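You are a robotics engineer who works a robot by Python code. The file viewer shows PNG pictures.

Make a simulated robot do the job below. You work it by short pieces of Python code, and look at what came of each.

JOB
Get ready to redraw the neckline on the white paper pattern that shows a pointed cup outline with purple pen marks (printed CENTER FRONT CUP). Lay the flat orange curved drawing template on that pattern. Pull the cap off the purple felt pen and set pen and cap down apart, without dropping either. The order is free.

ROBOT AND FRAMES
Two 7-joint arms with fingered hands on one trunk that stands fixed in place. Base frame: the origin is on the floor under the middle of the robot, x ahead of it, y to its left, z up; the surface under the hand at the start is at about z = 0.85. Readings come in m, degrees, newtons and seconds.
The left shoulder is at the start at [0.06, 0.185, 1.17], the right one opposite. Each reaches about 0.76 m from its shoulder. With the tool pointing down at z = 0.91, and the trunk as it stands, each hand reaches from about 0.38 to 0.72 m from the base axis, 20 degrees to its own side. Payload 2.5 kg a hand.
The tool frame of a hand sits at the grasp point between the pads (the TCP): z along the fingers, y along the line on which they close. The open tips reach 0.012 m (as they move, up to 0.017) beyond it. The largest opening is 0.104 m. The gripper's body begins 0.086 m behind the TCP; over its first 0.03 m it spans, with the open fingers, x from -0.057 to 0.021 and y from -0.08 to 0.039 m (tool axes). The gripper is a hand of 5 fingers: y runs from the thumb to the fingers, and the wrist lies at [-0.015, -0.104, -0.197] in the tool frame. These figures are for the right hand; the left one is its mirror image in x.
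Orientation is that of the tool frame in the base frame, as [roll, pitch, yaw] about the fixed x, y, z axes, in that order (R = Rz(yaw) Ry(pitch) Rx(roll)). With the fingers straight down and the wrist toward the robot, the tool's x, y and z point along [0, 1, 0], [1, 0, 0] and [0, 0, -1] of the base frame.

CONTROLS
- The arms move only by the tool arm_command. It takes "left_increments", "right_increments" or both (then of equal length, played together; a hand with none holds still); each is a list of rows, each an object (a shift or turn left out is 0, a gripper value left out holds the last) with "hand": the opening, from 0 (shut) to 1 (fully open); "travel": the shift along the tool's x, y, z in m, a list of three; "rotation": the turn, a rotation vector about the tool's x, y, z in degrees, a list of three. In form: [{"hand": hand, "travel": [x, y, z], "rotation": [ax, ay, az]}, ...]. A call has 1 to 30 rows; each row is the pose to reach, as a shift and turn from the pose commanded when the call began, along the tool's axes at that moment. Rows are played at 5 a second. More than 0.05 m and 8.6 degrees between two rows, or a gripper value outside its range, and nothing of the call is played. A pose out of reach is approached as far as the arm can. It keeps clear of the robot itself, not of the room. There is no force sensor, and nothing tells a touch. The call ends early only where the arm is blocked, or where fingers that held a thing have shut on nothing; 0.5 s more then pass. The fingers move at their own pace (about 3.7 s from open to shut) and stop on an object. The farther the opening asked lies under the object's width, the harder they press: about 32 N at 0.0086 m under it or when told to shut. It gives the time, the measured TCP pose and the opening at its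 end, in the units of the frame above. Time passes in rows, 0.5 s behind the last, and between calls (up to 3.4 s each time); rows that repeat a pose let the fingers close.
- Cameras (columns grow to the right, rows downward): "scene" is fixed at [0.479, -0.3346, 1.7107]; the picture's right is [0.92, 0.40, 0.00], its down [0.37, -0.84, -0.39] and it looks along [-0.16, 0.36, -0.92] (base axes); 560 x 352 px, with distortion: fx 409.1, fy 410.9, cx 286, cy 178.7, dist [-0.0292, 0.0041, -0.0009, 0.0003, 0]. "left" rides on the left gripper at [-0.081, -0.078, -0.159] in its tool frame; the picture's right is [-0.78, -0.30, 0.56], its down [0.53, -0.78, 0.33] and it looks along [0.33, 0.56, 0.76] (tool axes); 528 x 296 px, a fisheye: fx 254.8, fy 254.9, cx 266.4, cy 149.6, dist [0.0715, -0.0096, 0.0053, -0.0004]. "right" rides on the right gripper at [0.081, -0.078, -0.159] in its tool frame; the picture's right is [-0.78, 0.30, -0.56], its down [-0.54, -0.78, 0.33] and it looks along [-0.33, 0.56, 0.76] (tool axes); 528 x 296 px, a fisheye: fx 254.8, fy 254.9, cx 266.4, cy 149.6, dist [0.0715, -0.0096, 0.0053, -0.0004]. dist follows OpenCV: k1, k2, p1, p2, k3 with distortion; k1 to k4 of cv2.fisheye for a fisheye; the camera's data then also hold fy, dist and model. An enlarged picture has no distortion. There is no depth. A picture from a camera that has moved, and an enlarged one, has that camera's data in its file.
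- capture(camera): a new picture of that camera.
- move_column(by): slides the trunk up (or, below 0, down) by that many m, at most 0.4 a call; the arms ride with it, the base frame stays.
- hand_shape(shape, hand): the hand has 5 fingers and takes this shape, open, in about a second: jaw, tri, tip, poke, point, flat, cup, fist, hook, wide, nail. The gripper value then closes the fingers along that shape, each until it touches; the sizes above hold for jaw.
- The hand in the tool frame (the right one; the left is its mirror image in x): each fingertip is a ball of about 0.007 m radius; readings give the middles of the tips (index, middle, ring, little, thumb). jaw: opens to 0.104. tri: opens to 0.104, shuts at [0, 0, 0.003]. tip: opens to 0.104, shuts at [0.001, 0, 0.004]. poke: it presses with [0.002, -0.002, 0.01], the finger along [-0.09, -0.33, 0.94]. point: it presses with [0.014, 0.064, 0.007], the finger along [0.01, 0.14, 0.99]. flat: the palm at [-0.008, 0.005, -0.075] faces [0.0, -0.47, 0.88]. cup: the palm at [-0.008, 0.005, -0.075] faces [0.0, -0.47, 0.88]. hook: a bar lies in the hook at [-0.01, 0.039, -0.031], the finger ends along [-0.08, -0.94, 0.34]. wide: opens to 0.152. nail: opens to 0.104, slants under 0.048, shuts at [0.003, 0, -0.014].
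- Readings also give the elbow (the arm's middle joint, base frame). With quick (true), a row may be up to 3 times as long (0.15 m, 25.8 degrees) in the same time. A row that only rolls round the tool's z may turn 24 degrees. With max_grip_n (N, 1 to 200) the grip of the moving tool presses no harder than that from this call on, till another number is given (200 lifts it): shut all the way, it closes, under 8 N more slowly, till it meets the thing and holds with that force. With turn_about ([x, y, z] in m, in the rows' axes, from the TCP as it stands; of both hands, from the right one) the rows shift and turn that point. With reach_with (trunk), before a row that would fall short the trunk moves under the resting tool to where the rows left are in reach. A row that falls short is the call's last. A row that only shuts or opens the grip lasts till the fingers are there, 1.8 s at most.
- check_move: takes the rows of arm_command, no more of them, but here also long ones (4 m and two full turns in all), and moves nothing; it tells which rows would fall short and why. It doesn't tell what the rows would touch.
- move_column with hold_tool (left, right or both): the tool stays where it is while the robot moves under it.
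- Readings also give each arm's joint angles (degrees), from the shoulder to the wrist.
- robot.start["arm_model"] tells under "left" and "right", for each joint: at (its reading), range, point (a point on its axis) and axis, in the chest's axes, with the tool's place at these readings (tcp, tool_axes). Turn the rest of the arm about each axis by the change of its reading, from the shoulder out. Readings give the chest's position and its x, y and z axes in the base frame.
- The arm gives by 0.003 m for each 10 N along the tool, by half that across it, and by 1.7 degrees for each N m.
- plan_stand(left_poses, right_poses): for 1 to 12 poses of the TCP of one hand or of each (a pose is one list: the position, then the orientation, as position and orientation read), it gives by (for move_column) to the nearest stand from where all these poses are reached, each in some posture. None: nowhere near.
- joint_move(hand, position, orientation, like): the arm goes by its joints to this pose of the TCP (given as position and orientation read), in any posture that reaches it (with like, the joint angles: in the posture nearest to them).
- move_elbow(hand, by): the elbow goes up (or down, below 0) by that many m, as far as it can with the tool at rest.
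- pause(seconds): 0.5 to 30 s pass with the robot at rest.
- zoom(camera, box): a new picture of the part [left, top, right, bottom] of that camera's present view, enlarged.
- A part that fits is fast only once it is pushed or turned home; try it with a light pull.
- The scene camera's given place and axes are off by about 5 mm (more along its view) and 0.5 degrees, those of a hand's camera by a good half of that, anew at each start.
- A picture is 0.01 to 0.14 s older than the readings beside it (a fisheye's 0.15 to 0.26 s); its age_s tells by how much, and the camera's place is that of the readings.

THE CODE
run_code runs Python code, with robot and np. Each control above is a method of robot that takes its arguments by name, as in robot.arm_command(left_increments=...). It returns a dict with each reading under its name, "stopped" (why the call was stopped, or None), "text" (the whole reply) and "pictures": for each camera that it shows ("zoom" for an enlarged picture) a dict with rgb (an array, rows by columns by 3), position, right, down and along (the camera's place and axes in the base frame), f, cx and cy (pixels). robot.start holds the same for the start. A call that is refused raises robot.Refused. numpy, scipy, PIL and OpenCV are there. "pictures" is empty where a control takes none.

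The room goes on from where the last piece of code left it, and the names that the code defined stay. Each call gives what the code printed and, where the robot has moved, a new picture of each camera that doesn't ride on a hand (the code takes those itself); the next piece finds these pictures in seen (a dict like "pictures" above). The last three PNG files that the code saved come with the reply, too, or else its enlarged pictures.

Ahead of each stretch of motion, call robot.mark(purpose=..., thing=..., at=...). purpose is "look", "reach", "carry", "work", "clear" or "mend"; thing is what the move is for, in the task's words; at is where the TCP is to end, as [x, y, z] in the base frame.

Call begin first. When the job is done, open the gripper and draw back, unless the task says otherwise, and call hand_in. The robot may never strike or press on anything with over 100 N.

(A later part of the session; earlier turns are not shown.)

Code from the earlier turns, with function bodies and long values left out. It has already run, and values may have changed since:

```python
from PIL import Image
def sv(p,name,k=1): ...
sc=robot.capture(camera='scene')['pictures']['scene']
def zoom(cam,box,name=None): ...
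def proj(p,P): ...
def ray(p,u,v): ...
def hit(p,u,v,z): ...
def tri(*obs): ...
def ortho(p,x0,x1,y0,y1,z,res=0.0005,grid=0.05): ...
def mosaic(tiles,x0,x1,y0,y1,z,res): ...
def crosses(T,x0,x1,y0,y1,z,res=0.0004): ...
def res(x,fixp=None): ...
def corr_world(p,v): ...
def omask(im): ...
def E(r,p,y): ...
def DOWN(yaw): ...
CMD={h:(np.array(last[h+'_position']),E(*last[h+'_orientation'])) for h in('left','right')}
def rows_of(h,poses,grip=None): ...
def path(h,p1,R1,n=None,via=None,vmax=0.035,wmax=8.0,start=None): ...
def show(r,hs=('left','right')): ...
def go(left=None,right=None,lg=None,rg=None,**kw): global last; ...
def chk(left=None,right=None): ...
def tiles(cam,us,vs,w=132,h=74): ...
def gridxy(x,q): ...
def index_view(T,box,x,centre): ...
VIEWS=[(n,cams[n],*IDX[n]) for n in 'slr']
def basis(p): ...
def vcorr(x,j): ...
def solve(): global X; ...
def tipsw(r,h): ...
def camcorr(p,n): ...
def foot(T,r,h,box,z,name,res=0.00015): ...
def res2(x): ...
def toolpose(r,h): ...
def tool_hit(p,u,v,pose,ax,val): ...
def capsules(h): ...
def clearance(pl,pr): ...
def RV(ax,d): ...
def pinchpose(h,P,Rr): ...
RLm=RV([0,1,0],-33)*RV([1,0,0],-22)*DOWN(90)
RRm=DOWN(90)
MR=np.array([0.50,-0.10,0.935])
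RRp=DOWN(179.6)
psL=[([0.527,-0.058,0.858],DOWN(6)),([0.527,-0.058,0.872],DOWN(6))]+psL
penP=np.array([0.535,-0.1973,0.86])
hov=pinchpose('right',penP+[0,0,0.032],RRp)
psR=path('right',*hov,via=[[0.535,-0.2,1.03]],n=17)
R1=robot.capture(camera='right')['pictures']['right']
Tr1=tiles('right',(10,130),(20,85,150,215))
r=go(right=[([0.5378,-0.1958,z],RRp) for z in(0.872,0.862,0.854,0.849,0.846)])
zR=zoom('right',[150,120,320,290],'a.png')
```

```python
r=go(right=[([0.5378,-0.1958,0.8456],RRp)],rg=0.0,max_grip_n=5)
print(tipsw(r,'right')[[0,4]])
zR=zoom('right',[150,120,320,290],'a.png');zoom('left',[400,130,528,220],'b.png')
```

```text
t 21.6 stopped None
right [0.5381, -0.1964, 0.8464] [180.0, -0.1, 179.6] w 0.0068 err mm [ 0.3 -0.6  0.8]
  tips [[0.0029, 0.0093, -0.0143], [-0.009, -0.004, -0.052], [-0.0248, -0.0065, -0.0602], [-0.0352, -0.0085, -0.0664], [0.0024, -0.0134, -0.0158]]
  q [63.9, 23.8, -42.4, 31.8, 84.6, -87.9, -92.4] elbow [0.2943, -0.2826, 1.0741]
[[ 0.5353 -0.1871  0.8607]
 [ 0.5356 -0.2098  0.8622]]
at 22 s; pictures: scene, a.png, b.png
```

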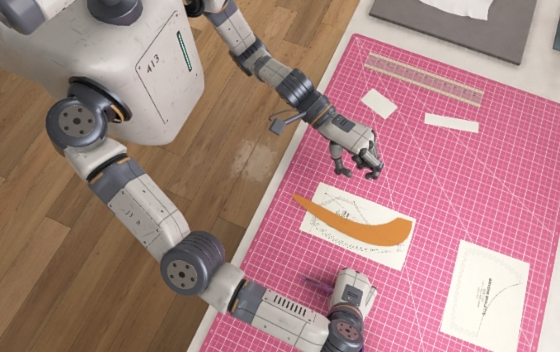

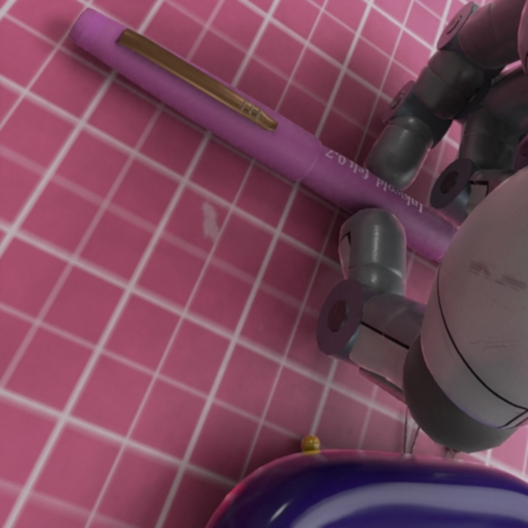

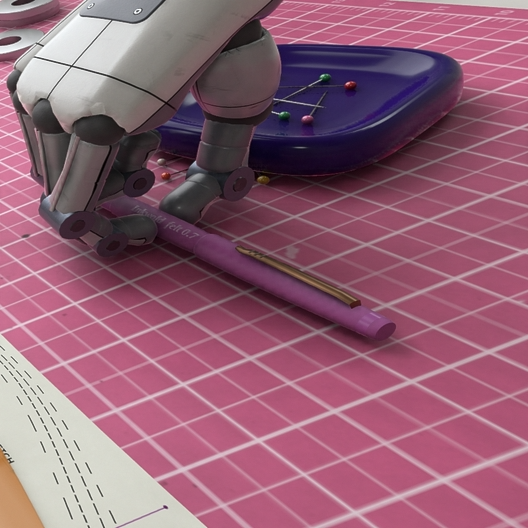

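```python
robot.mark(purpose='carry',thing='purple felt pen',at=[float(v) for v in pinchpose('right',MR,RRm)[0]])
r=go(right=[([0.5378,-0.1958,z],RRp) for z in(0.847,0.853,0.860)],rg=0.0,max_grip_n=20)
print(tipsw(r,'right')[[0,4]])
zR=zoom('right',[150,120,320,290],'a.png');zl=zoom('left',[400,130,528,220],'b.png')
```

```text
t 22.6 stopped None
right [0.5366, -0.1958, 0.8607] [180.0, 0.0, 179.6] w 0.0036 err mm [-1.2  0.   0.7]
  tips [[0.0039, 0.0083, -0.0125], [-0.0091, -0.0024, -0.0585], [-0.0257, -0.0049, -0.0655], [-0.0371, -0.0048, -0.0704], [0.0033, -0.0124, -0.0155]]
  q [64.0, 25.1, -41.9, 35.5, 84.6, -89.3, -89.6] elbow [0.2879, -0.2892, 1.0736]
[[ 0.5328 -0.1875  0.8732]
 [ 0.5332 -0.2082  0.8762]]
at 23 s; pictures: scene, a.png, b.png
```

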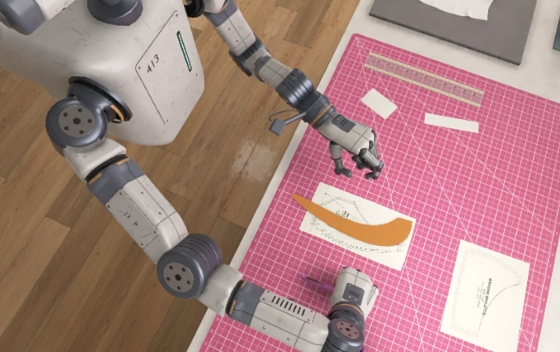

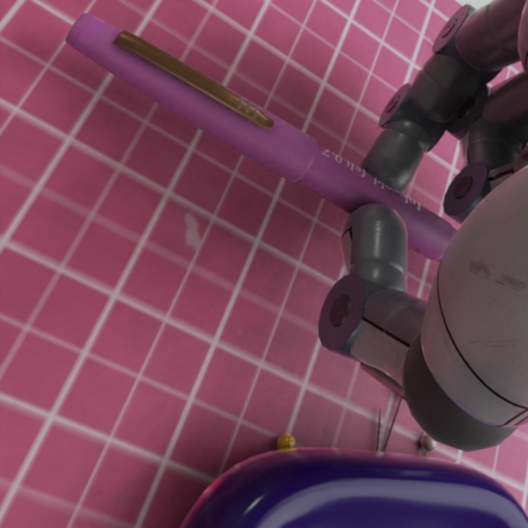

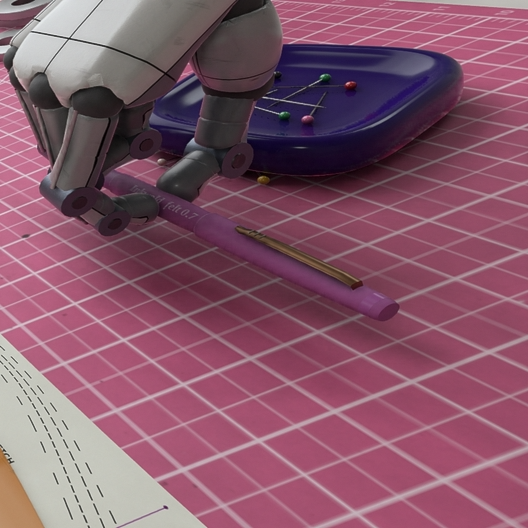

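```python
psR=path('right',*pinchpose('right',MR,RRm),via=[[0.535,-0.19,0.925]])
print(len(psR),[float(clearance(CMD['left'],y)[0]) for y in psR])
r=go(right=psR)
print(tipsw(r,'right')[[0,4]],tipsw(r,'left')[[0,4]])
zR=zoom('right',[110,80,320,250],'a.png');zl=zoom('left',[220,90,420,260],'b.png');zs=zoom('scene',[320,140,420,290],'c.png')
```

```text
15 [0.1641, 0.1618, 0.1591, 0.1562, 0.153, 0.1495, 0.1454, 0.1263, 0.1049, 0.0861, 0.0712, 0.061, 0.0556, 0.0539, 0.0464]
t 26.0 stopped None
right [0.4995, -0.1023, 0.923] [180.0, 0.0, 90.0] w 0.0034 err mm [-0.5  0.7  0.8]
  tips [[0.0039, 0.0083, -0.0125], [-0.0091, -0.0024, -0.0585], [-0.0255, -0.0044, -0.0647], [-0.0371, -0.0049, -0.0705], [0.0032, -0.0122, -0.0148]]
  q [48.3, 30.4, -47.0, 107.8, 28.8, -92.4, 49.1] elbow [0.2463, -0.3106, 1.0191]
[[ 0.5078 -0.0984  0.9355]
 [ 0.4873 -0.0991  0.9378]] [[0.4966 0.0139 0.9799]
 [0.4584 0.0145 0.9561]]
at 26 s; pictures: scene, a.png, b.png, c.png
```

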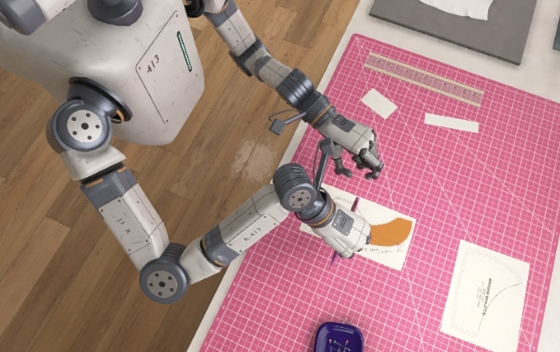

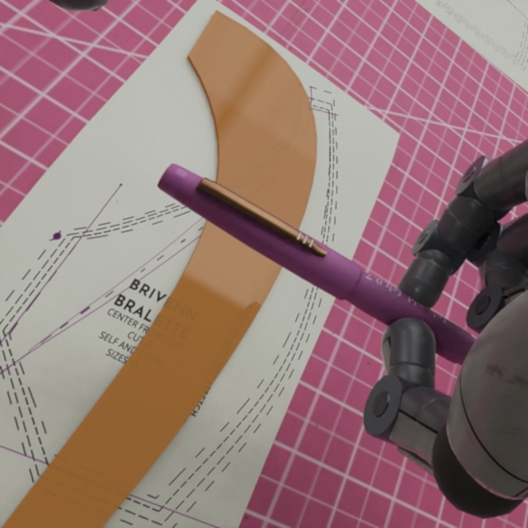

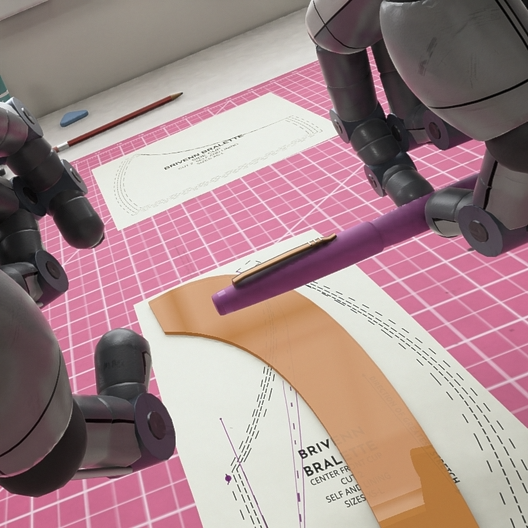

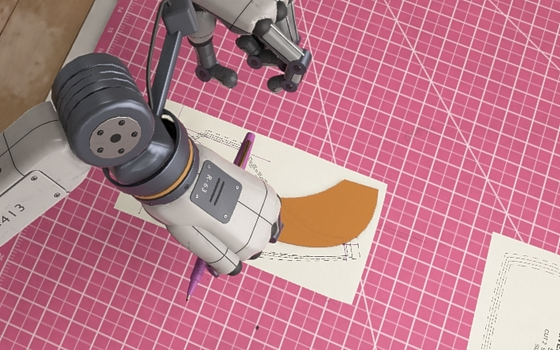

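```python
a=camcorr(zR,'r');b=camcorr(zl,'l');c=corr_world(zs,vcorr(X,0))
end,e1=tri((a,166,175),(b,219,304),(c,250.5,133));print('end',end,e1)
mouth,e2=tri((a,354,283),(b,377,234));print('mouth',mouth,e2)
print('clip end',tri((a,323,253),(b,335,235)),'clip start',tri((a,203,184),(b,233,279),(c,249,140)))
print('end l+s',tri((b,219,304),(c,250.5,133)),'end l+r',tri((a,166,175),(b,219,304)))
print('tip',hit(c,187,301,0.934))
print('left tips in scene',proj(c,tipsw(r,'left')[[0,4]]),'in left',proj(b,tipsw(r,'left')[[0,4]]),'right tips in left',proj(b,tipsw(r,'right')[[0,4]]))
print(np.linalg.norm(end-mouth))
```

```text
end [ 0.4959 -0.0183  0.9358] [0.0010913048995638038, 0.001939187746682619, 0.000907124675613426]
mouth [ 0.4988 -0.0804  0.9351] [0.0012100771976223193, 0.0012100771976223626]
clip end (array([ 0.4982, -0.0655,  0.9419]), [0.0012918804063457333, 0.0012918804063459046]) clip start (array([ 0.4968, -0.0268,  0.942 ]), [0.0005229940194672345, 0.0009063858121611086, 0.00039757504514384743])
end l+s (array([ 0.4955, -0.0187,  0.9358]), [0.0014057135807381007, 0.0014057135807381035]) end l+r (array([ 0.4972, -0.0187,  0.934 ]), [0.001422820900794766, 0.0014228209007947513])
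tip [ 0.499  -0.1753  0.934 ]
left tips in scene [[272.139   83.5717]
 [226.2117  77.3347]] in left [[ 82.6801 234.2446]
 [122.6944 363.403 ]] right tips in left [[406.1522 205.6947]
 [442.8127 223.2676]]
0.06220170364530483
at 26 s; pictures: none, as the robot has not moved
```

```python
o,d=ray(b,219,304);endL=o+d*((end-o)@d);o,d=ray(b,377,234);mouthL=o+d*((mouth-o)@d);print(endL,mouthL)
G=endL+(mouthL-endL)*0.39;print(G)
tgt=(G-RLm.apply([-0.003,-0.001,-0.0135]),RLm)
psL=path('left',*tgt,via=[tgt[0]-RLm.apply([0,0,0.03])],n=6)
print([float(clearance(x,CMD['right'])[0]) for x in psL])
robot.mark(purpose='reach',thing='cap of the purple felt pen',at=[float(v) for v in tgt[0]])
r=go(left=psL,lg=0.025)
print(tipsw(r,'right')[[0,4]],tipsw(r,'left')[[0,4]])
zR=zoom('right',[110,80,320,250],'a.png');zl=zoom('left',[220,120,370,250],'b.png');zs=zoom('scene',[320,170,400,240],'c.png')
```

```text
[ 0.4952 -0.02    0.9351] [ 0.4986 -0.0815  0.9354]
[ 0.4965 -0.044   0.9352]
[0.0419, 0.0353, 0.0321, 0.0334, 0.0337, 0.0323]
t 27.4 stopped None
left [0.5043, -0.0464, 0.9249] [145.0, 18.1, 77.5] w 0.0241 err mm [-0.5076 -0.1484  0.5893]
  tips [[-0.0019, 0.02, -0.0132], [0.0092, -0.0045, -0.0464], [0.0241, -0.0076, -0.0566], [0.0377, -0.0081, -0.0614], [-0.0018, -0.0196, -0.0155]]
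  q [19.9, 12.2, -44.5, 110.5, -16.7, -53.3, 57.9] elbow [0.1632, 0.2271, 0.9259]
[[ 0.5078 -0.0984  0.9353]
 [ 0.4873 -0.0992  0.9376]] [[ 0.514  -0.0433  0.9467]
 [ 0.4797 -0.0422  0.9268]]
at 27 s; pictures: scene, a.png, b.png, c.png
```

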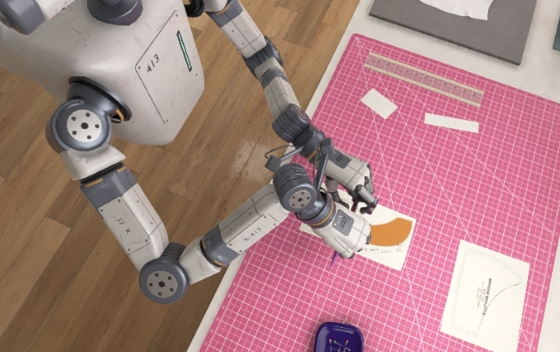

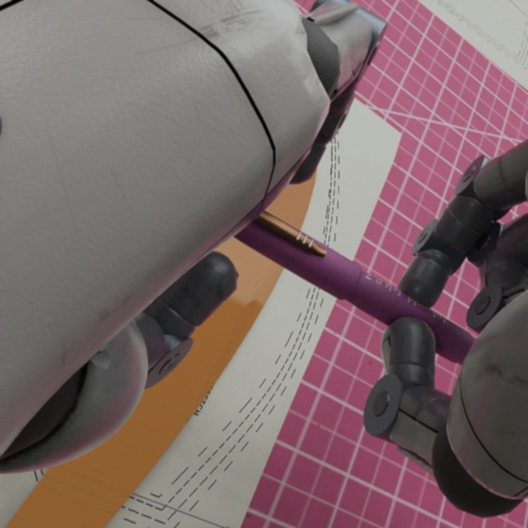

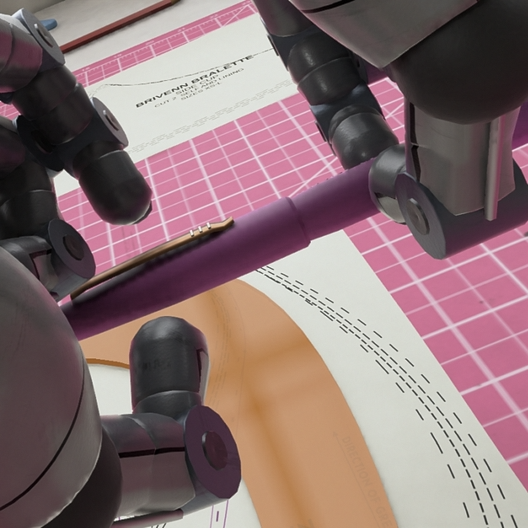

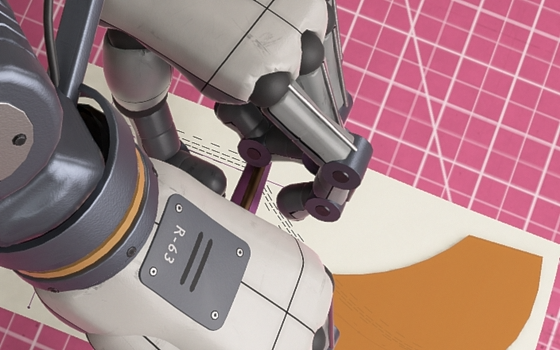

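```python
a2=camcorr(zR,'r');b2=camcorr(zl,'l');c2=corr_world(zs,vcorr(X,0));pl=toolpose(r,'left')
T=tipsw(r,'left')[[0,4]]
print('tips proj r',proj(a2,T),'l',proj(b2,T),'s',proj(c2,T))
def tl(P): return pl[1].inv().apply(P-pl[0])
def plane(p,uv1,uv2):
    o,d1=ray(p,*uv1);_,d2=ray(p,*uv2);n=np.cross(d1,d2);n/=np.linalg.norm(n);return n,n@o
pls={'r':plane(a2,(166,175),(354,283)),'l':plane(b2,(70,320),(300,222)),'s':plane(c2,(258,168),(243,208)),'l0':plane(b,(219,304),(377,234))}
y=T[:,1].mean()
for ks in(('r','l'),('l','s'),('r','l','s')):
    A=np.array([pls[k][0][[0,2]] for k in ks]);B=np.array([pls[k][1]-pls[k][0][1]*y for k in ks]);xz=np.linalg.lstsq(A,B,rcond=None)[0];P=np.array([xz[0],y,xz[1]]);print(ks,P,tl(P))
th=tri((a2,214,274),(b2,168,352),(c2,209,181));print('thumb',th,tl(th[0]))
th=tri((b2,120,193),(c2,293,203));print('index',th,tl(th[0]))
```

```text
tips proj r [[291.4358 165.7568]
 [208.8361 282.032 ]] l [[122.5884 202.9718]
 [168.6195 360.2642]] s [[292.1702 199.9872]
 [205.5186 180.5432]]
('r', 'l') [ 0.4988 -0.0428  0.9327] [-0.0002 -0.0004 -0.0102]
('l', 's') [ 0.4975 -0.0428  0.9335] [-0.0007 -0.001  -0.0115]
('r', 'l', 's') [ 0.4978 -0.0428  0.9336] [-0.0007 -0.0007 -0.0115]
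thumb (array([ 0.4814, -0.0424,  0.9278]), [0.0006058514847927293, 0.0003736036196361363, 0.0004231248616681905]) [-0.0018 -0.0176 -0.0153]
index (array([ 0.5147, -0.0443,  0.9486]), [0.0007598074066261268, 0.0007598074066261075]) [-0.0033  0.0217 -0.014 ]
at 27 s; pictures: none, as the robot has not moved
```

```python
p=CMD['left'][0]+0.002*np.array([0.545,0,-0.839])
r=go(left=[(p,RLm),(p,RLm)],lg=[0.02,0.0],max_grip_n=20)
show(r,['right'])
zR=zoom('right',[110,80,320,250],'a.png');zl=zoom('left',[220,120,370,250],'b.png');zs=zoom('scene',[320,170,400,240],'c.png')
```

```text
t 29.3 stopped None
left [0.5066, -0.0453, 0.9237] [145.1, 18.1, 77.4] w 0.005 err mm [0.7024 0.9516 1.0673]
  tips [[-0.0033, 0.0082, -0.0142], [0.0088, -0.0045, -0.054], [0.0255, -0.0068, -0.06], [0.0359, -0.007, -0.0662], [-0.0036, -0.0116, -0.0159]]
  q [19.9, 12.2, -44.4, 110.2, -16.6, -52.9, 57.9] elbow [0.1632, 0.2271, 0.9259]
t 29.3 stopped None
right [0.4996, -0.1023, 0.9229] [179.9, 0.0, 90.3] w 0.0035 err mm [-0.4  0.7  0.7]
  tips [[0.0039, 0.0083, -0.0125], [-0.0091, -0.0024, -0.0585], [-0.0255, -0.0044, -0.0647], [-0.0371, -0.0049, -0.0705], [0.0032, -0.0122, -0.0148]]
  q [48.1, 30.4, -47.0, 107.8, 28.8, -92.1, 48.9] elbow [0.2489, -0.308, 1.0191]
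at 29 s; pictures: scene, a.png, b.png, c.png
```

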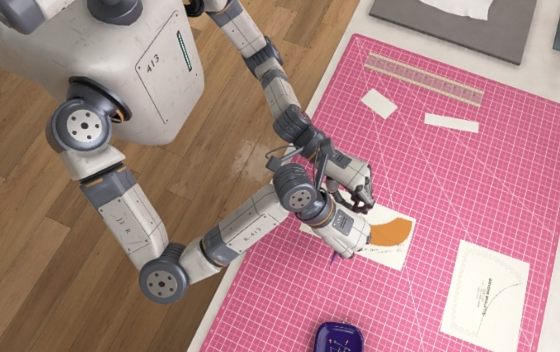

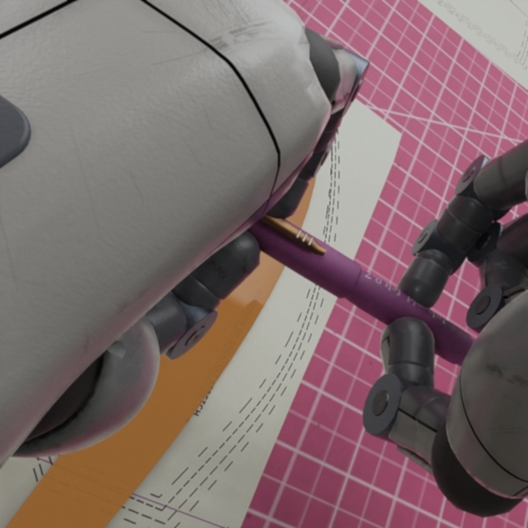

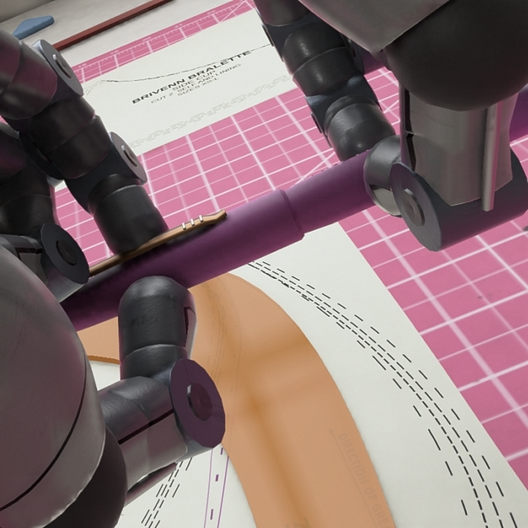

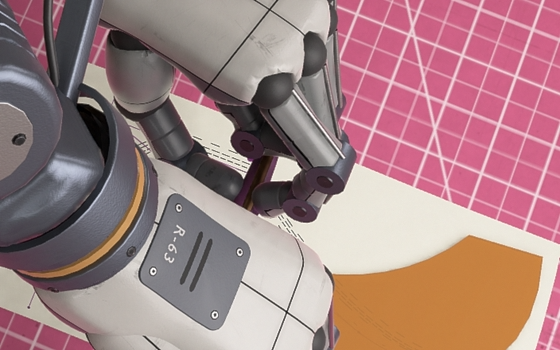

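```python
ax=np.array([-0.022,1,0.0]);ax/=np.linalg.norm(ax)
pl0=CMD['left'][0].copy();pr0=CMD['right'][0].copy()
robot.mark(purpose='work',thing='cap of the purple felt pen',at=[float(v) for v in pl0+ax*0.06])
r=go(left=[(pl0+ax*s,RLm) for s in(0.002,0.005,0.009,0.013)])
show(r,['right'])
zR=zoom('right',[110,80,320,250],'a.png');zl=zoom('left',[220,120,370,250],'b.png');zs=zoom('scene',[320,170,400,240],'c.png')
```

```text
t 30.4 stopped None
left [0.505, -0.0322, 0.9243] [145.0, 18.1, 77.6] w 0.0044 err mm [-0.6116  1.0547  1.6673]
  tips [[-0.0033, 0.0082, -0.0142], [0.0077, -0.0035, -0.0586], [0.0246, -0.004, -0.0664], [0.0369, -0.0048, -0.0707], [-0.003, -0.0125, -0.0152]]
  q [19.3, 14.5, -43.3, 111.7, -14.9, -52.3, 57.6] elbow [0.1604, 0.2366, 0.9218]
t 30.4 stopped None
right [0.4995, -0.1023, 0.9229] [-180.0, 0.0, 90.3] w 0.0032 err mm [-0.5  0.7  0.7]
  tips [[0.0039, 0.0083, -0.0125], [-0.0091, -0.0024, -0.0585], [-0.0255, -0.0044, -0.0647], [-0.0371, -0.0049, -0.0705], [0.0032, -0.0122, -0.0148]]
  q [48.1, 30.4, -47.0, 107.7, 28.8, -92.1, 48.9] elbow [0.2489, -0.308, 1.0191]
at 30 s; pictures: scene, a.png, b.png, c.png
```

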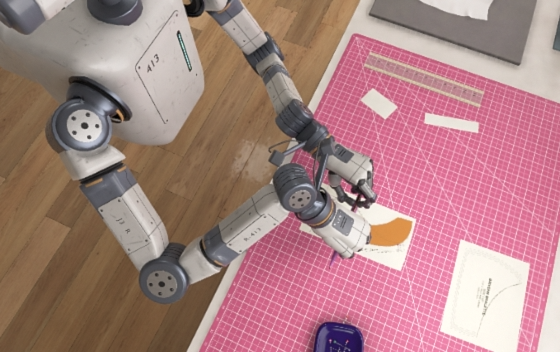

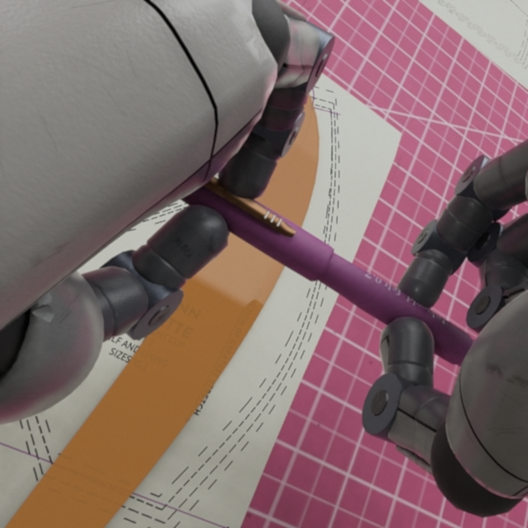

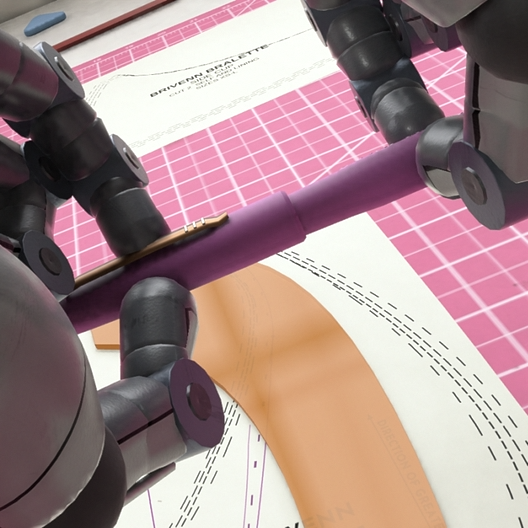

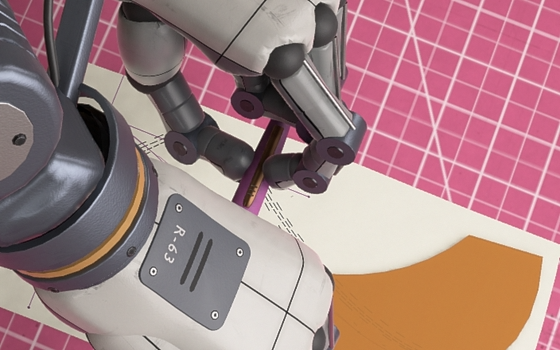

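```python
pl0=CMD['left'][0].copy();pr0=CMD['right'][0].copy()
ss=(0.004,0.010,0.018,0.027,0.036)
psL=[(pl0+ax*s,RLm) for s in ss];psR=[(pr0-ax*s*0.7,RRm) for s in ss]
RLd=RV([1,0,0],-21)*DOWN(90)
capP=np.array([0.50,0.10,0.861]);penD=np.array([0.44,-0.205,0.861])
cL=path('left',*pinchpose('left',capP+[0,0,0.022],RLd),via=[[0.503,0.09,0.925]],n=9,start=psL[-1])
cR=path('right',*pinchpose('right',penD+[0,0,0.018],RRm),via=[[0.47,-0.2,0.922]],n=9,start=psR[-1])
t=robot.check_move(left_increments=rows_of('left',psL+cL),right_increments=rows_of('right',psR+cR))['text'];print(t)
cl=[float(clearance(x,y)[0]) for x,y in zip(psL+cL,psR+cR)];print(cl)
if t.startswith('every row') and min(cl)>0.02:
    r=go(left=psL,right=psR)
    zR=zoom('right',[60,30,320,250],'a.png');zl=zoom('left',[220,80,450,250],'b.png');zs=zoom('scene',[310,160,420,290],'c.png')
```

```text
every row is in reach
left fingertips at the last pose, as now bent (base frame): [[0.508, 0.099, 0.885], [0.497, 0.126, 0.923], [0.496, 0.145, 0.923], [0.495, 0.157, 0.923], [0.488, 0.1, 0.885]]
right fingertips at the last pose, as now bent (base frame): [[0.447, -0.204, 0.88], [0.437, -0.217, 0.925], [0.436, -0.233, 0.932], [0.435, -0.245, 0.938], [0.427, -0.205, 0.882]]
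[0.0487, 0.051, 0.0501, 0.0513, 0.0546, 0.0523, 0.0561, 0.0695, 0.0893, 0.1105, 0.1292, 0.1436, 0.1534, 0.1589]
t 31.9 stopped None
left [0.5036, 0.0033, 0.9229] [145.0, 18.1, 77.6] w 0.0044 err mm [-1.2198  0.5634  0.2673]
  tips [[-0.0033, 0.0082, -0.0142], [0.0077, -0.0035, -0.0586], [0.0246, -0.004, -0.0664], [0.0364, -0.0066, -0.071], [-0.003, -0.0125, -0.0152]]
  q [17.6, 21.1, -40.0, 115.3, -9.8, -50.1, 57.0] elbow [0.1515, 0.2694, 0.9313]
right [0.5004, -0.129, 0.9235] [-180.0, 0.0, 90.3] w 0.0032 err mm [-0.1543 -0.8061  1.3   ]
  tips [[0.0039, 0.0083, -0.0125], [-0.0091, -0.0024, -0.0585], [-0.0255, -0.0044, -0.0647], [-0.0371, -0.0049, -0.0705], [0.0032, -0.0122, -0.0148]]
  q [46.6, 34.5, -44.6, 108.6, 31.2, -90.0, 46.7] elbow [0.2387, -0.3242, 1.0215]
at 32 s; pictures: scene, a.png, b.png, c.png
```

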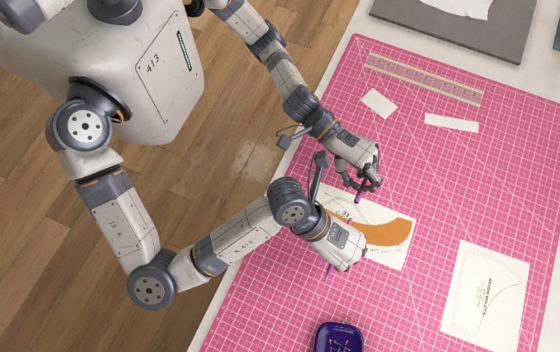

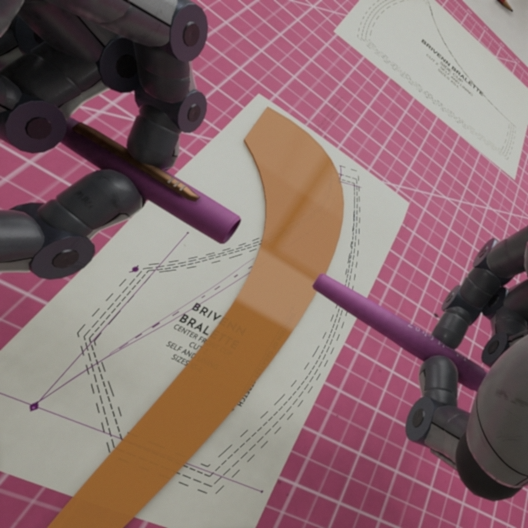

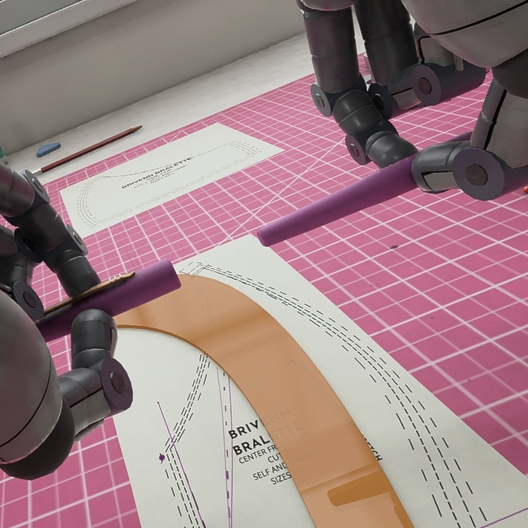

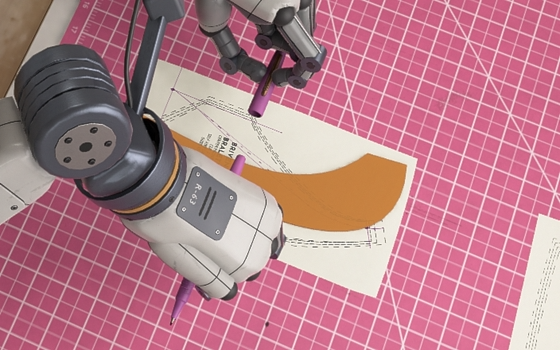

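```python
a=camcorr(zR,'r');b=camcorr(zl,'l');c=corr_world(zs,vcorr(X,0))
m=tri((a,233,229),(b,173,273),(c,255,113));e=tri((a,318,281),(b,261,237),(c,241,156))
print('cap mouth',m,'left tips mid',tipsw(r,'left')[[0,4]].mean(0));print('pen rear',e,'right tips mid',tipsw(r,'right')[[0,4]].mean(0))
robot.mark(purpose='carry',thing='purple felt pen and its cap',at=[float(v) for v in pinchpose('right',penD,RRm)[0]])
r=go(left=cL,right=cR)
print(tipsw(r,'right')[[0,4]],tipsw(r,'left')[[0,4]])
zR=zoom('right',[110,80,320,250],'a.png');zl=zoom('left',[220,120,370,250],'b.png');zs=zoom('scene',[345,120,435,190],'c.png')
```

```text
cap mouth (array([ 0.4974, -0.0292,  0.9364]), [0.0015665935461582564, 0.0009708447957687003, 0.0008753262129009633]) left tips mid [0.4937 0.0058 0.9342]
pen rear (array([ 0.4992, -0.0643,  0.9351]), [0.0007781192414631488, 0.0007836662512486414, 0.0003994207923591514]) right tips mid [ 0.4984 -0.1255  0.9371]
t 34.1 stopped None
left [0.499, 0.0976, 0.8704] [179.9, 21.3, 89.9] w 0.0042 err mm [-1.     -0.6136  0.4249]
  tips [[-0.0033, 0.0082, -0.0142], [0.0077, -0.0035, -0.0586], [0.0246, -0.004, -0.0664], [0.0364, -0.0066, -0.071], [-0.003, -0.0125, -0.0152]]
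  q [30.9, 35.3, -35.4, 104.6, 37.4, -66.7, 46.9] elbow [0.192, 0.3317, 0.9837]
right [0.4392, -0.2083, 0.8659] [-180.0, 0.0, 90.3] w 0.0032 err mm [-0.8 -0.3 -0.3]
  tips [[0.0039, 0.0083, -0.0125], [-0.0091, -0.0024, -0.0585], [-0.0255, -0.0044, -0.0647], [-0.0371, -0.0049, -0.0705], [0.0032, -0.0122, -0.0148]]
  q [26.7, 55.7, -38.7, 120.6, 33.1, -74.0, 48.7] elbow [0.1466, -0.3996, 1.0314]
[[ 0.4475 -0.2044  0.8784]
 [ 0.427  -0.2052  0.8807]] [[0.5072 0.0997 0.8848]
 [0.4865 0.1003 0.8856]]
at 34 s; pictures: scene, a.png, b.png, c.png
```

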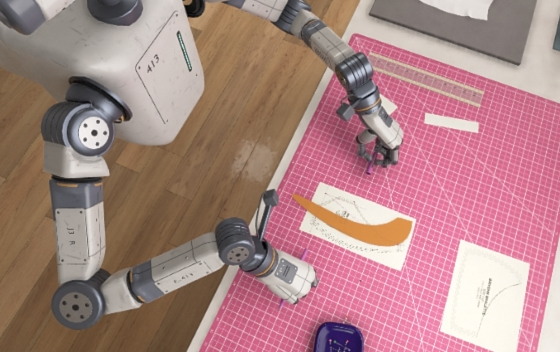

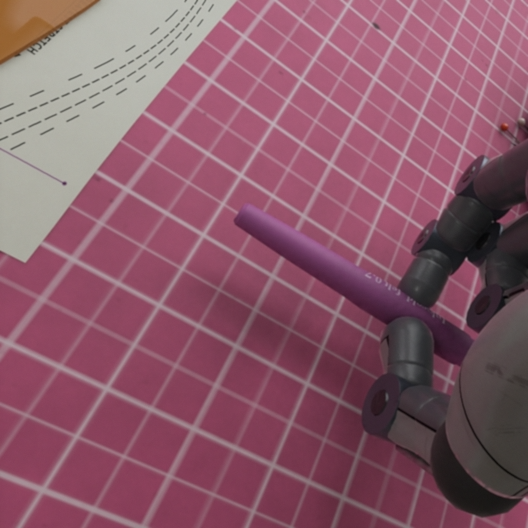

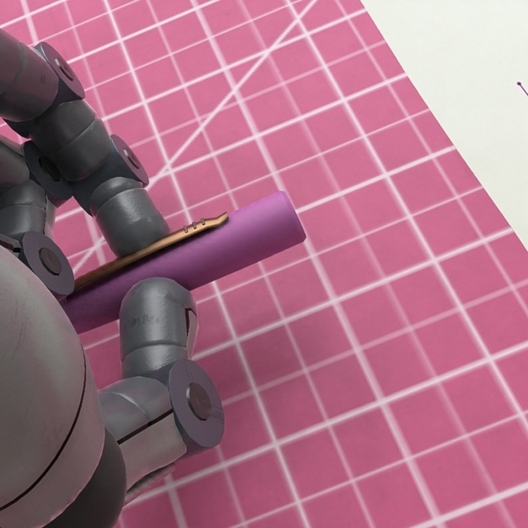

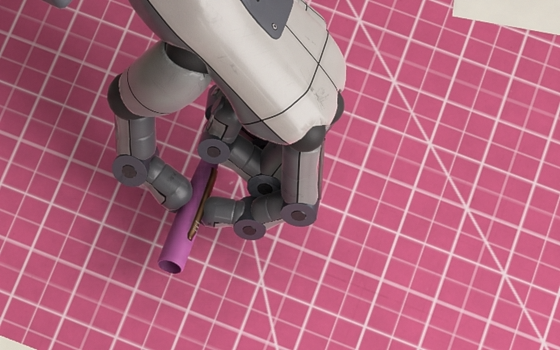

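```python
pl0=CMD['left'][0].copy();pr0=CMD['right'][0].copy()
r=go(left=[([pl0[0],pl0[1],z],RLd) for z in(0.861,0.853,0.8485,0.8458)],right=[([pr0[0],pr0[1],z],RRm) for z in(0.859,0.853,0.8495,0.847)])
print(tipsw(r,'right')[[0,4]],tipsw(r,'left')[[0,4]])
zR=zoom('right',[150,120,320,270],'a.png');zl=zoom('left',[220,120,370,250],'b.png');zs=zoom('scene',[345,130,415,190],'c.png')
```

```text
t 35.1 stopped None
left [0.4997, 0.099, 0.8473] [180.0, 20.7, 89.9] w 0.0046 err mm [-0.3     0.7864  1.5   ]
  tips [[-0.0033, 0.0082, -0.0142], [0.0077, -0.0035, -0.0586], [0.0246, -0.004, -0.0664], [0.0364, -0.0066, -0.071], [-0.003, -0.0125, -0.0152]]
  q [28.9, 34.5, -36.4, 101.7, 35.7, -63.1, 45.8] elbow [0.1835, 0.3282, 0.9754]
right [0.4393, -0.2084, 0.8471] [179.9, 0.0, 90.3] w 0.0032 err mm [-0.7 -0.4  0.1]
  tips [[0.0029, 0.0073, -0.0121], [-0.0091, -0.0024, -0.0585], [-0.0255, -0.0044, -0.0647], [-0.0371, -0.0049, -0.0705], [0.0035, -0.0121, -0.0146]]
  q [24.7, 54.9, -39.7, 118.7, 30.5, -71.1, 48.9] elbow [0.1417, -0.398, 1.0264]
[[ 0.4466 -0.2055  0.8592]
 [ 0.4272 -0.205   0.8617]] [[0.5079 0.1009 0.8617]
 [0.4872 0.1016 0.8626]]
at 35 s; pictures: scene, a.png, b.png, c.png
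```

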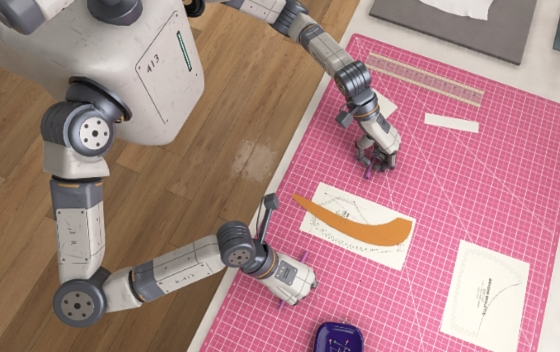

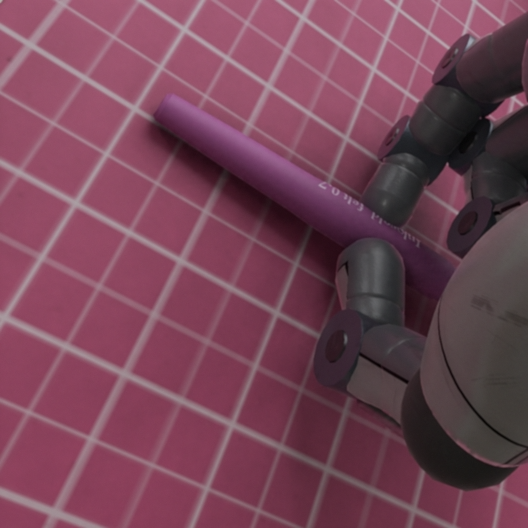

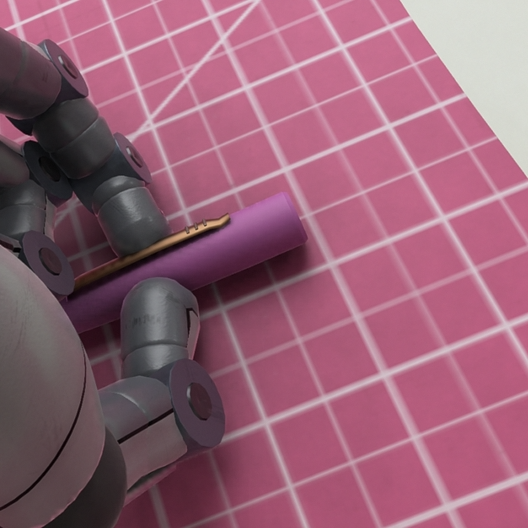

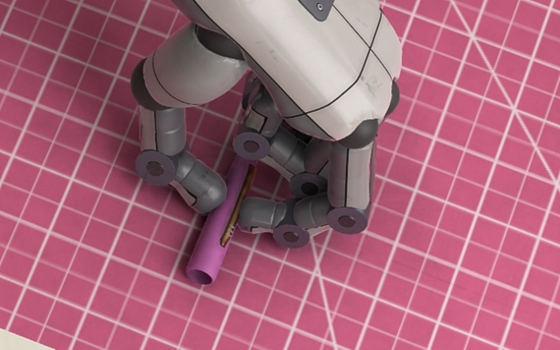

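```python
robot.mark(purpose='clear',thing='purple felt pen and its cap',at=[0.43,-0.26,1.02])
g=[0.012,0.016,0.022,0.03]
r=go(left=[CMD['left']]*4,right=[CMD['right']]*4,lg=g,rg=g)
zR=zoom('right',[150,120,320,270],'a.png');zl=zoom('left',[220,120,370,250],'b.png');zs=zoom('scene',[345,130,415,190],'c.png')
```

```text
t 38.0 stopped None
left [0.4995, 0.0988, 0.846] [-179.9, 20.8, 89.9] w 0.0273 err mm [-0.5     0.5864  0.2   ]
  tips [[-0.0026, 0.0157, -0.0155], [0.008, -0.0038, -0.0486], [0.0251, -0.0069, -0.0567], [0.037, -0.0088, -0.0647], [-0.0022, -0.0181, -0.0171]]
  q [28.9, 34.5, -36.5, 101.7, 35.6, -63.2, 45.8] elbow [0.1835, 0.3282, 0.9754]
right [0.4392, -0.2085, 0.8468] [-180.0, 0.0, 90.3] w 0.0305 err mm [-0.8 -0.5 -0.2]
  tips [[0.0014, 0.0221, -0.0142], [-0.0089, -0.0035, -0.0478], [-0.0243, -0.0073, -0.0561], [-0.0365, -0.0084, -0.062], [0.002, -0.0234, -0.0145]]
  q [24.7, 54.9, -39.7, 118.7, 30.5, -71.1, 48.9] elbow [0.1417, -0.398, 1.0264]
at 38 s; pictures: scene, a.png, b.png, c.png
```

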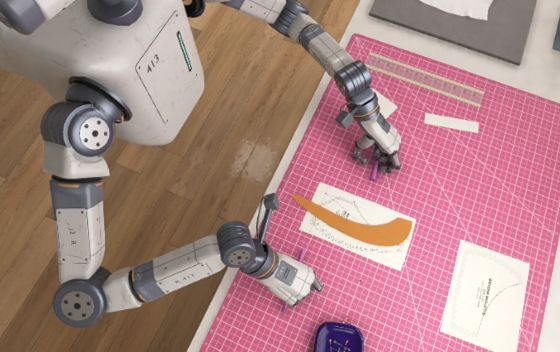

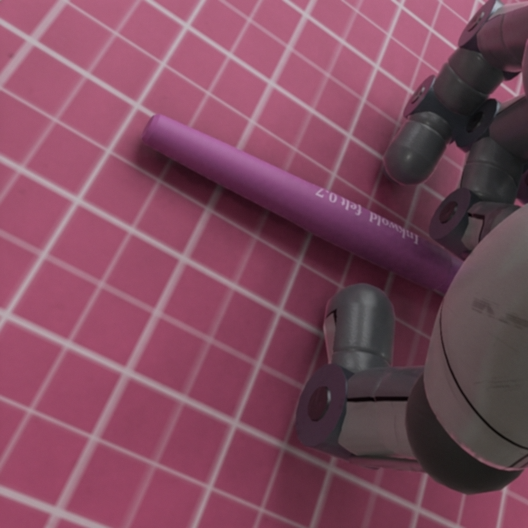

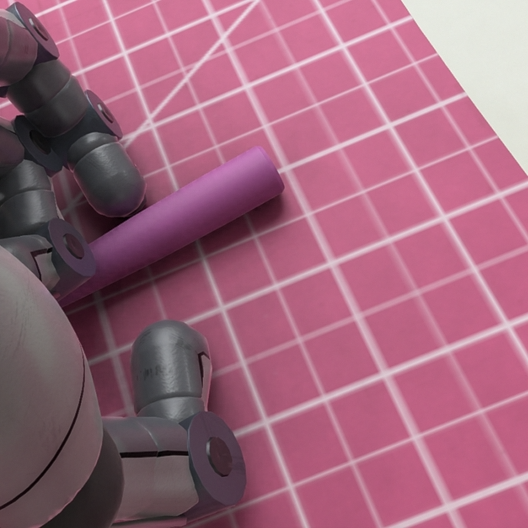

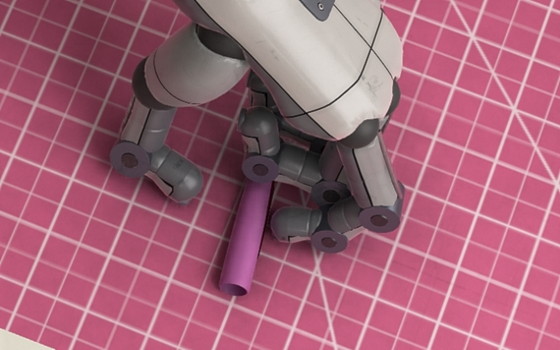

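```python
pl0=CMD['left'][0].copy();pr0=CMD['right'][0].copy()
psL=[(pl0+[0.001,0,0.006],RLd),(pl0+[0.001,0,0.02],RLd)];psR=[(pr0+[0,0,0.006],RRm),(pr0+[0,0,0.02],RRm)]
psL+=path('left',[0.48,0.17,1.02],RLd,via=[[0.50,0.10,0.97]],n=7,start=psL[-1]);psR+=path('right',[0.43,-0.30,1.02],RRm,via=[[0.44,-0.208,0.98]],n=7,start=psR[-1])
g=[0.04,0.044,0.046]+[0.104]*6
t=robot.check_move(left_increments=rows_of('left',psL),right_increments=rows_of('right',psR))['text'];print(t)
robot.mark(purpose='clear',thing='purple felt pen and its cap',at=[0.43,-0.30,1.02])
if t.startswith('every row'): r=go(left=psL,right=psR,lg=g,rg=g)
s2=robot.capture(camera='scene')['pictures']['scene']
Ts2=[corr_world(zoom('scene',[u,v,u+140,v+88]),vcorr(X,0)) for u in (250,370) for v in (110,185,260)]
Image.fromarray(mosaic(Ts2,0.3,0.8,-0.3,0.22,X[2],0.0005)).save('a.png')
Image.fromarray((np.asarray(s2['rgb'])//2+np.asarray(sc['rgb'])//2).astype('uint8')).resize((1120,704)).save('b.png')
sv(robot.capture(camera='right')['pictures']['right'],'c.png',2)
```

```text
every row is in reach
left fingertips at the last pose, as now bent (base frame): [[0.502, 0.173, 1.034], [0.476, 0.194, 1.062], [0.473, 0.213, 1.063], [0.472, 0.226, 1.065], [0.458, 0.173, 1.035]]
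right fingertips at the last pose, as now bent (base frame): [[0.452, -0.298, 1.035], [0.427, -0.309, 1.069], [0.423, -0.325, 1.077], [0.422, -0.337, 1.083], [0.407, -0.298, 1.036]]
t 40.7 stopped None
left [0.4799, 0.1698, 1.021] [179.8, 20.9, 89.9] w 0.0938 err mm [-0.1 -0.2  1. ]
  tips [[0.0003, 0.0586, 0.0028], [0.0081, -0.0039, -0.0466], [0.0251, -0.0079, -0.0553], [0.0374, -0.0084, -0.0622], [0.0004, -0.0591, 0.0027]]
  q [43.7, 46.6, -21.1, 113.4, 59.2, -87.3, 44.4] elbow [0.205, 0.3749, 1.0476]
right [0.4291, -0.3012, 1.0214] [179.9, 0.0, 90.3] w 0.1003 err mm [-0.9 -1.2  1.4]
  tips [[0.0, 0.0573, 0.0026], [-0.0089, -0.0035, -0.0478], [-0.0243, -0.0073, -0.0561], [-0.0365, -0.0084, -0.062], [-0.0011, -0.0596, 0.0018]]
  q [36.4, 74.9, -18.2, 120.1, 67.5, -82.0, 33.9] elbow [0.1233, -0.4456, 1.1187]
at 43 s; pictures: scene, a.png, b.png, c.png
```

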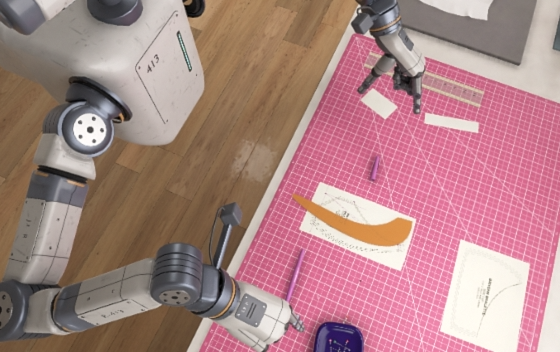

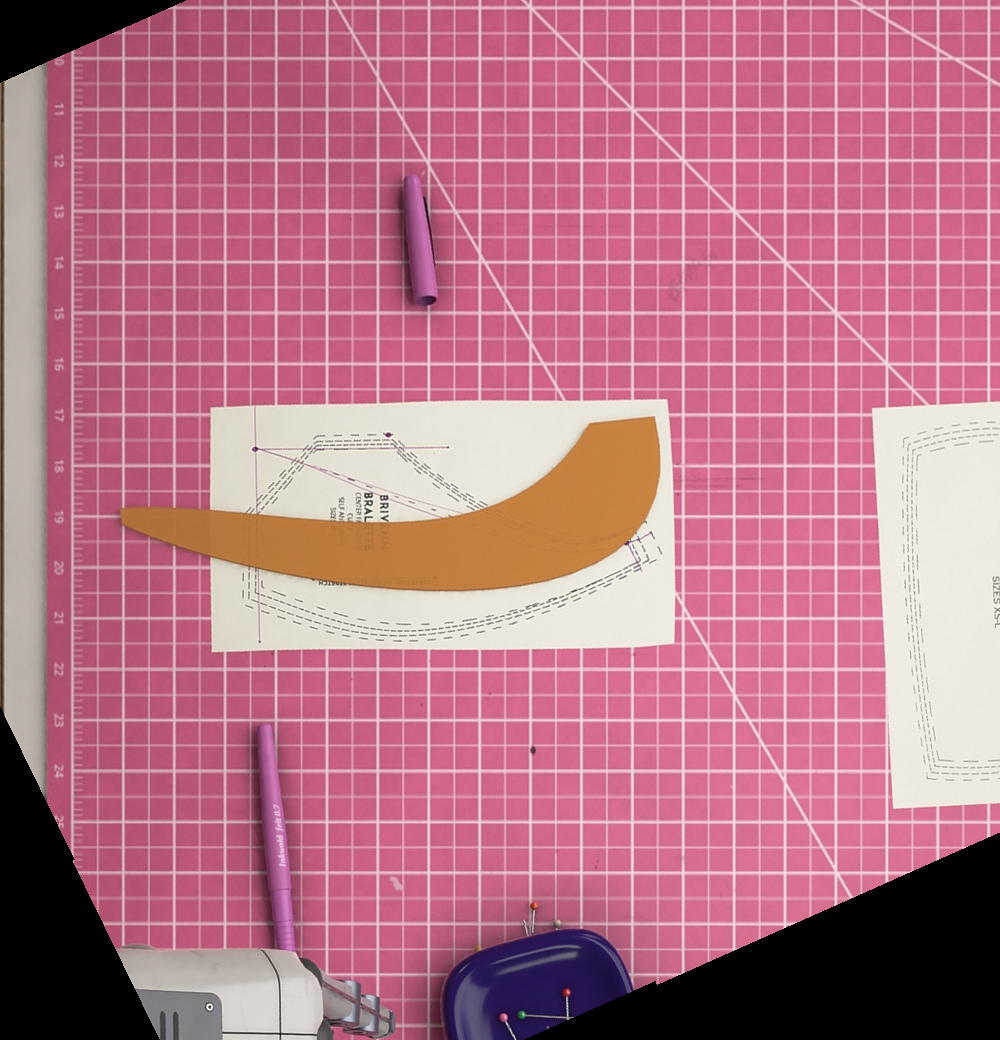

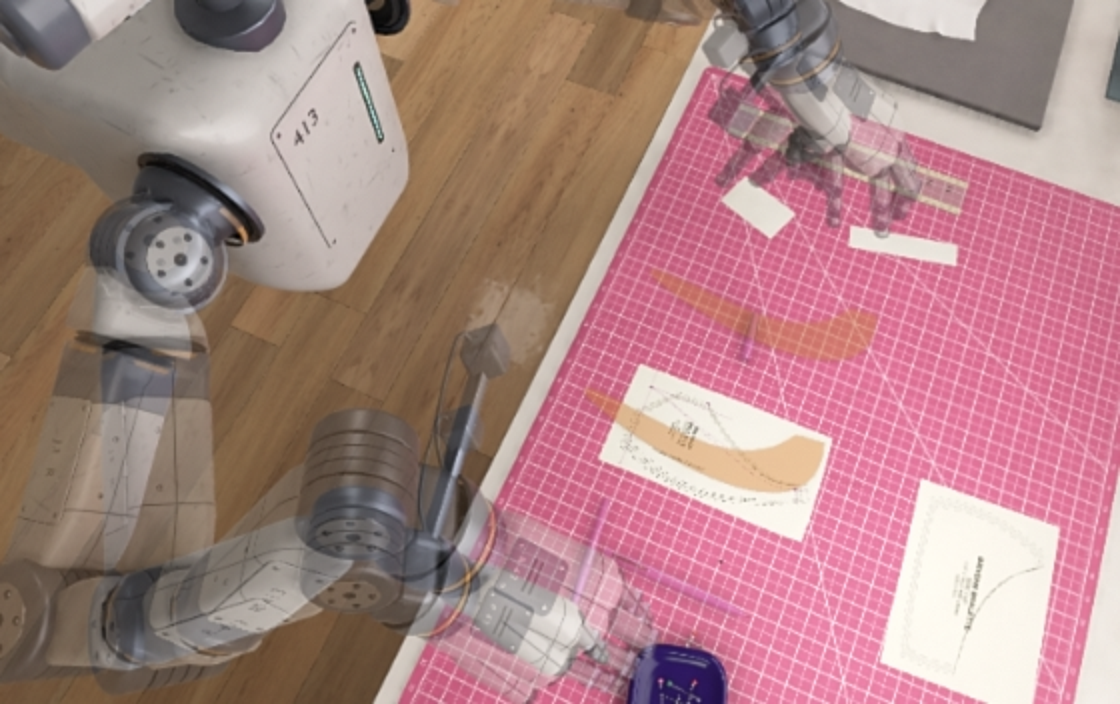

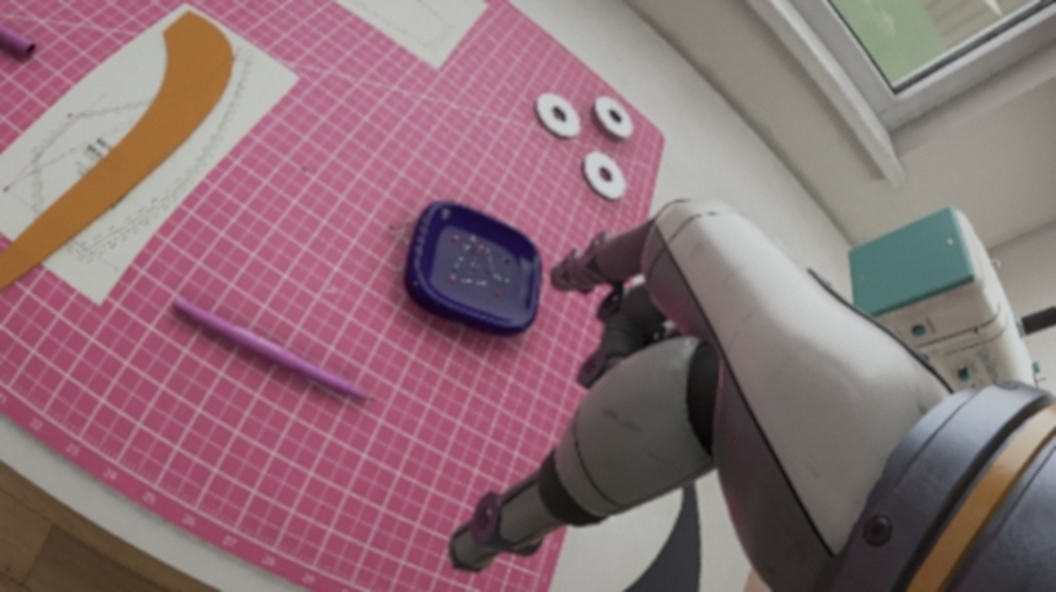

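Request:
hand_in()

```text
Handed in.
```

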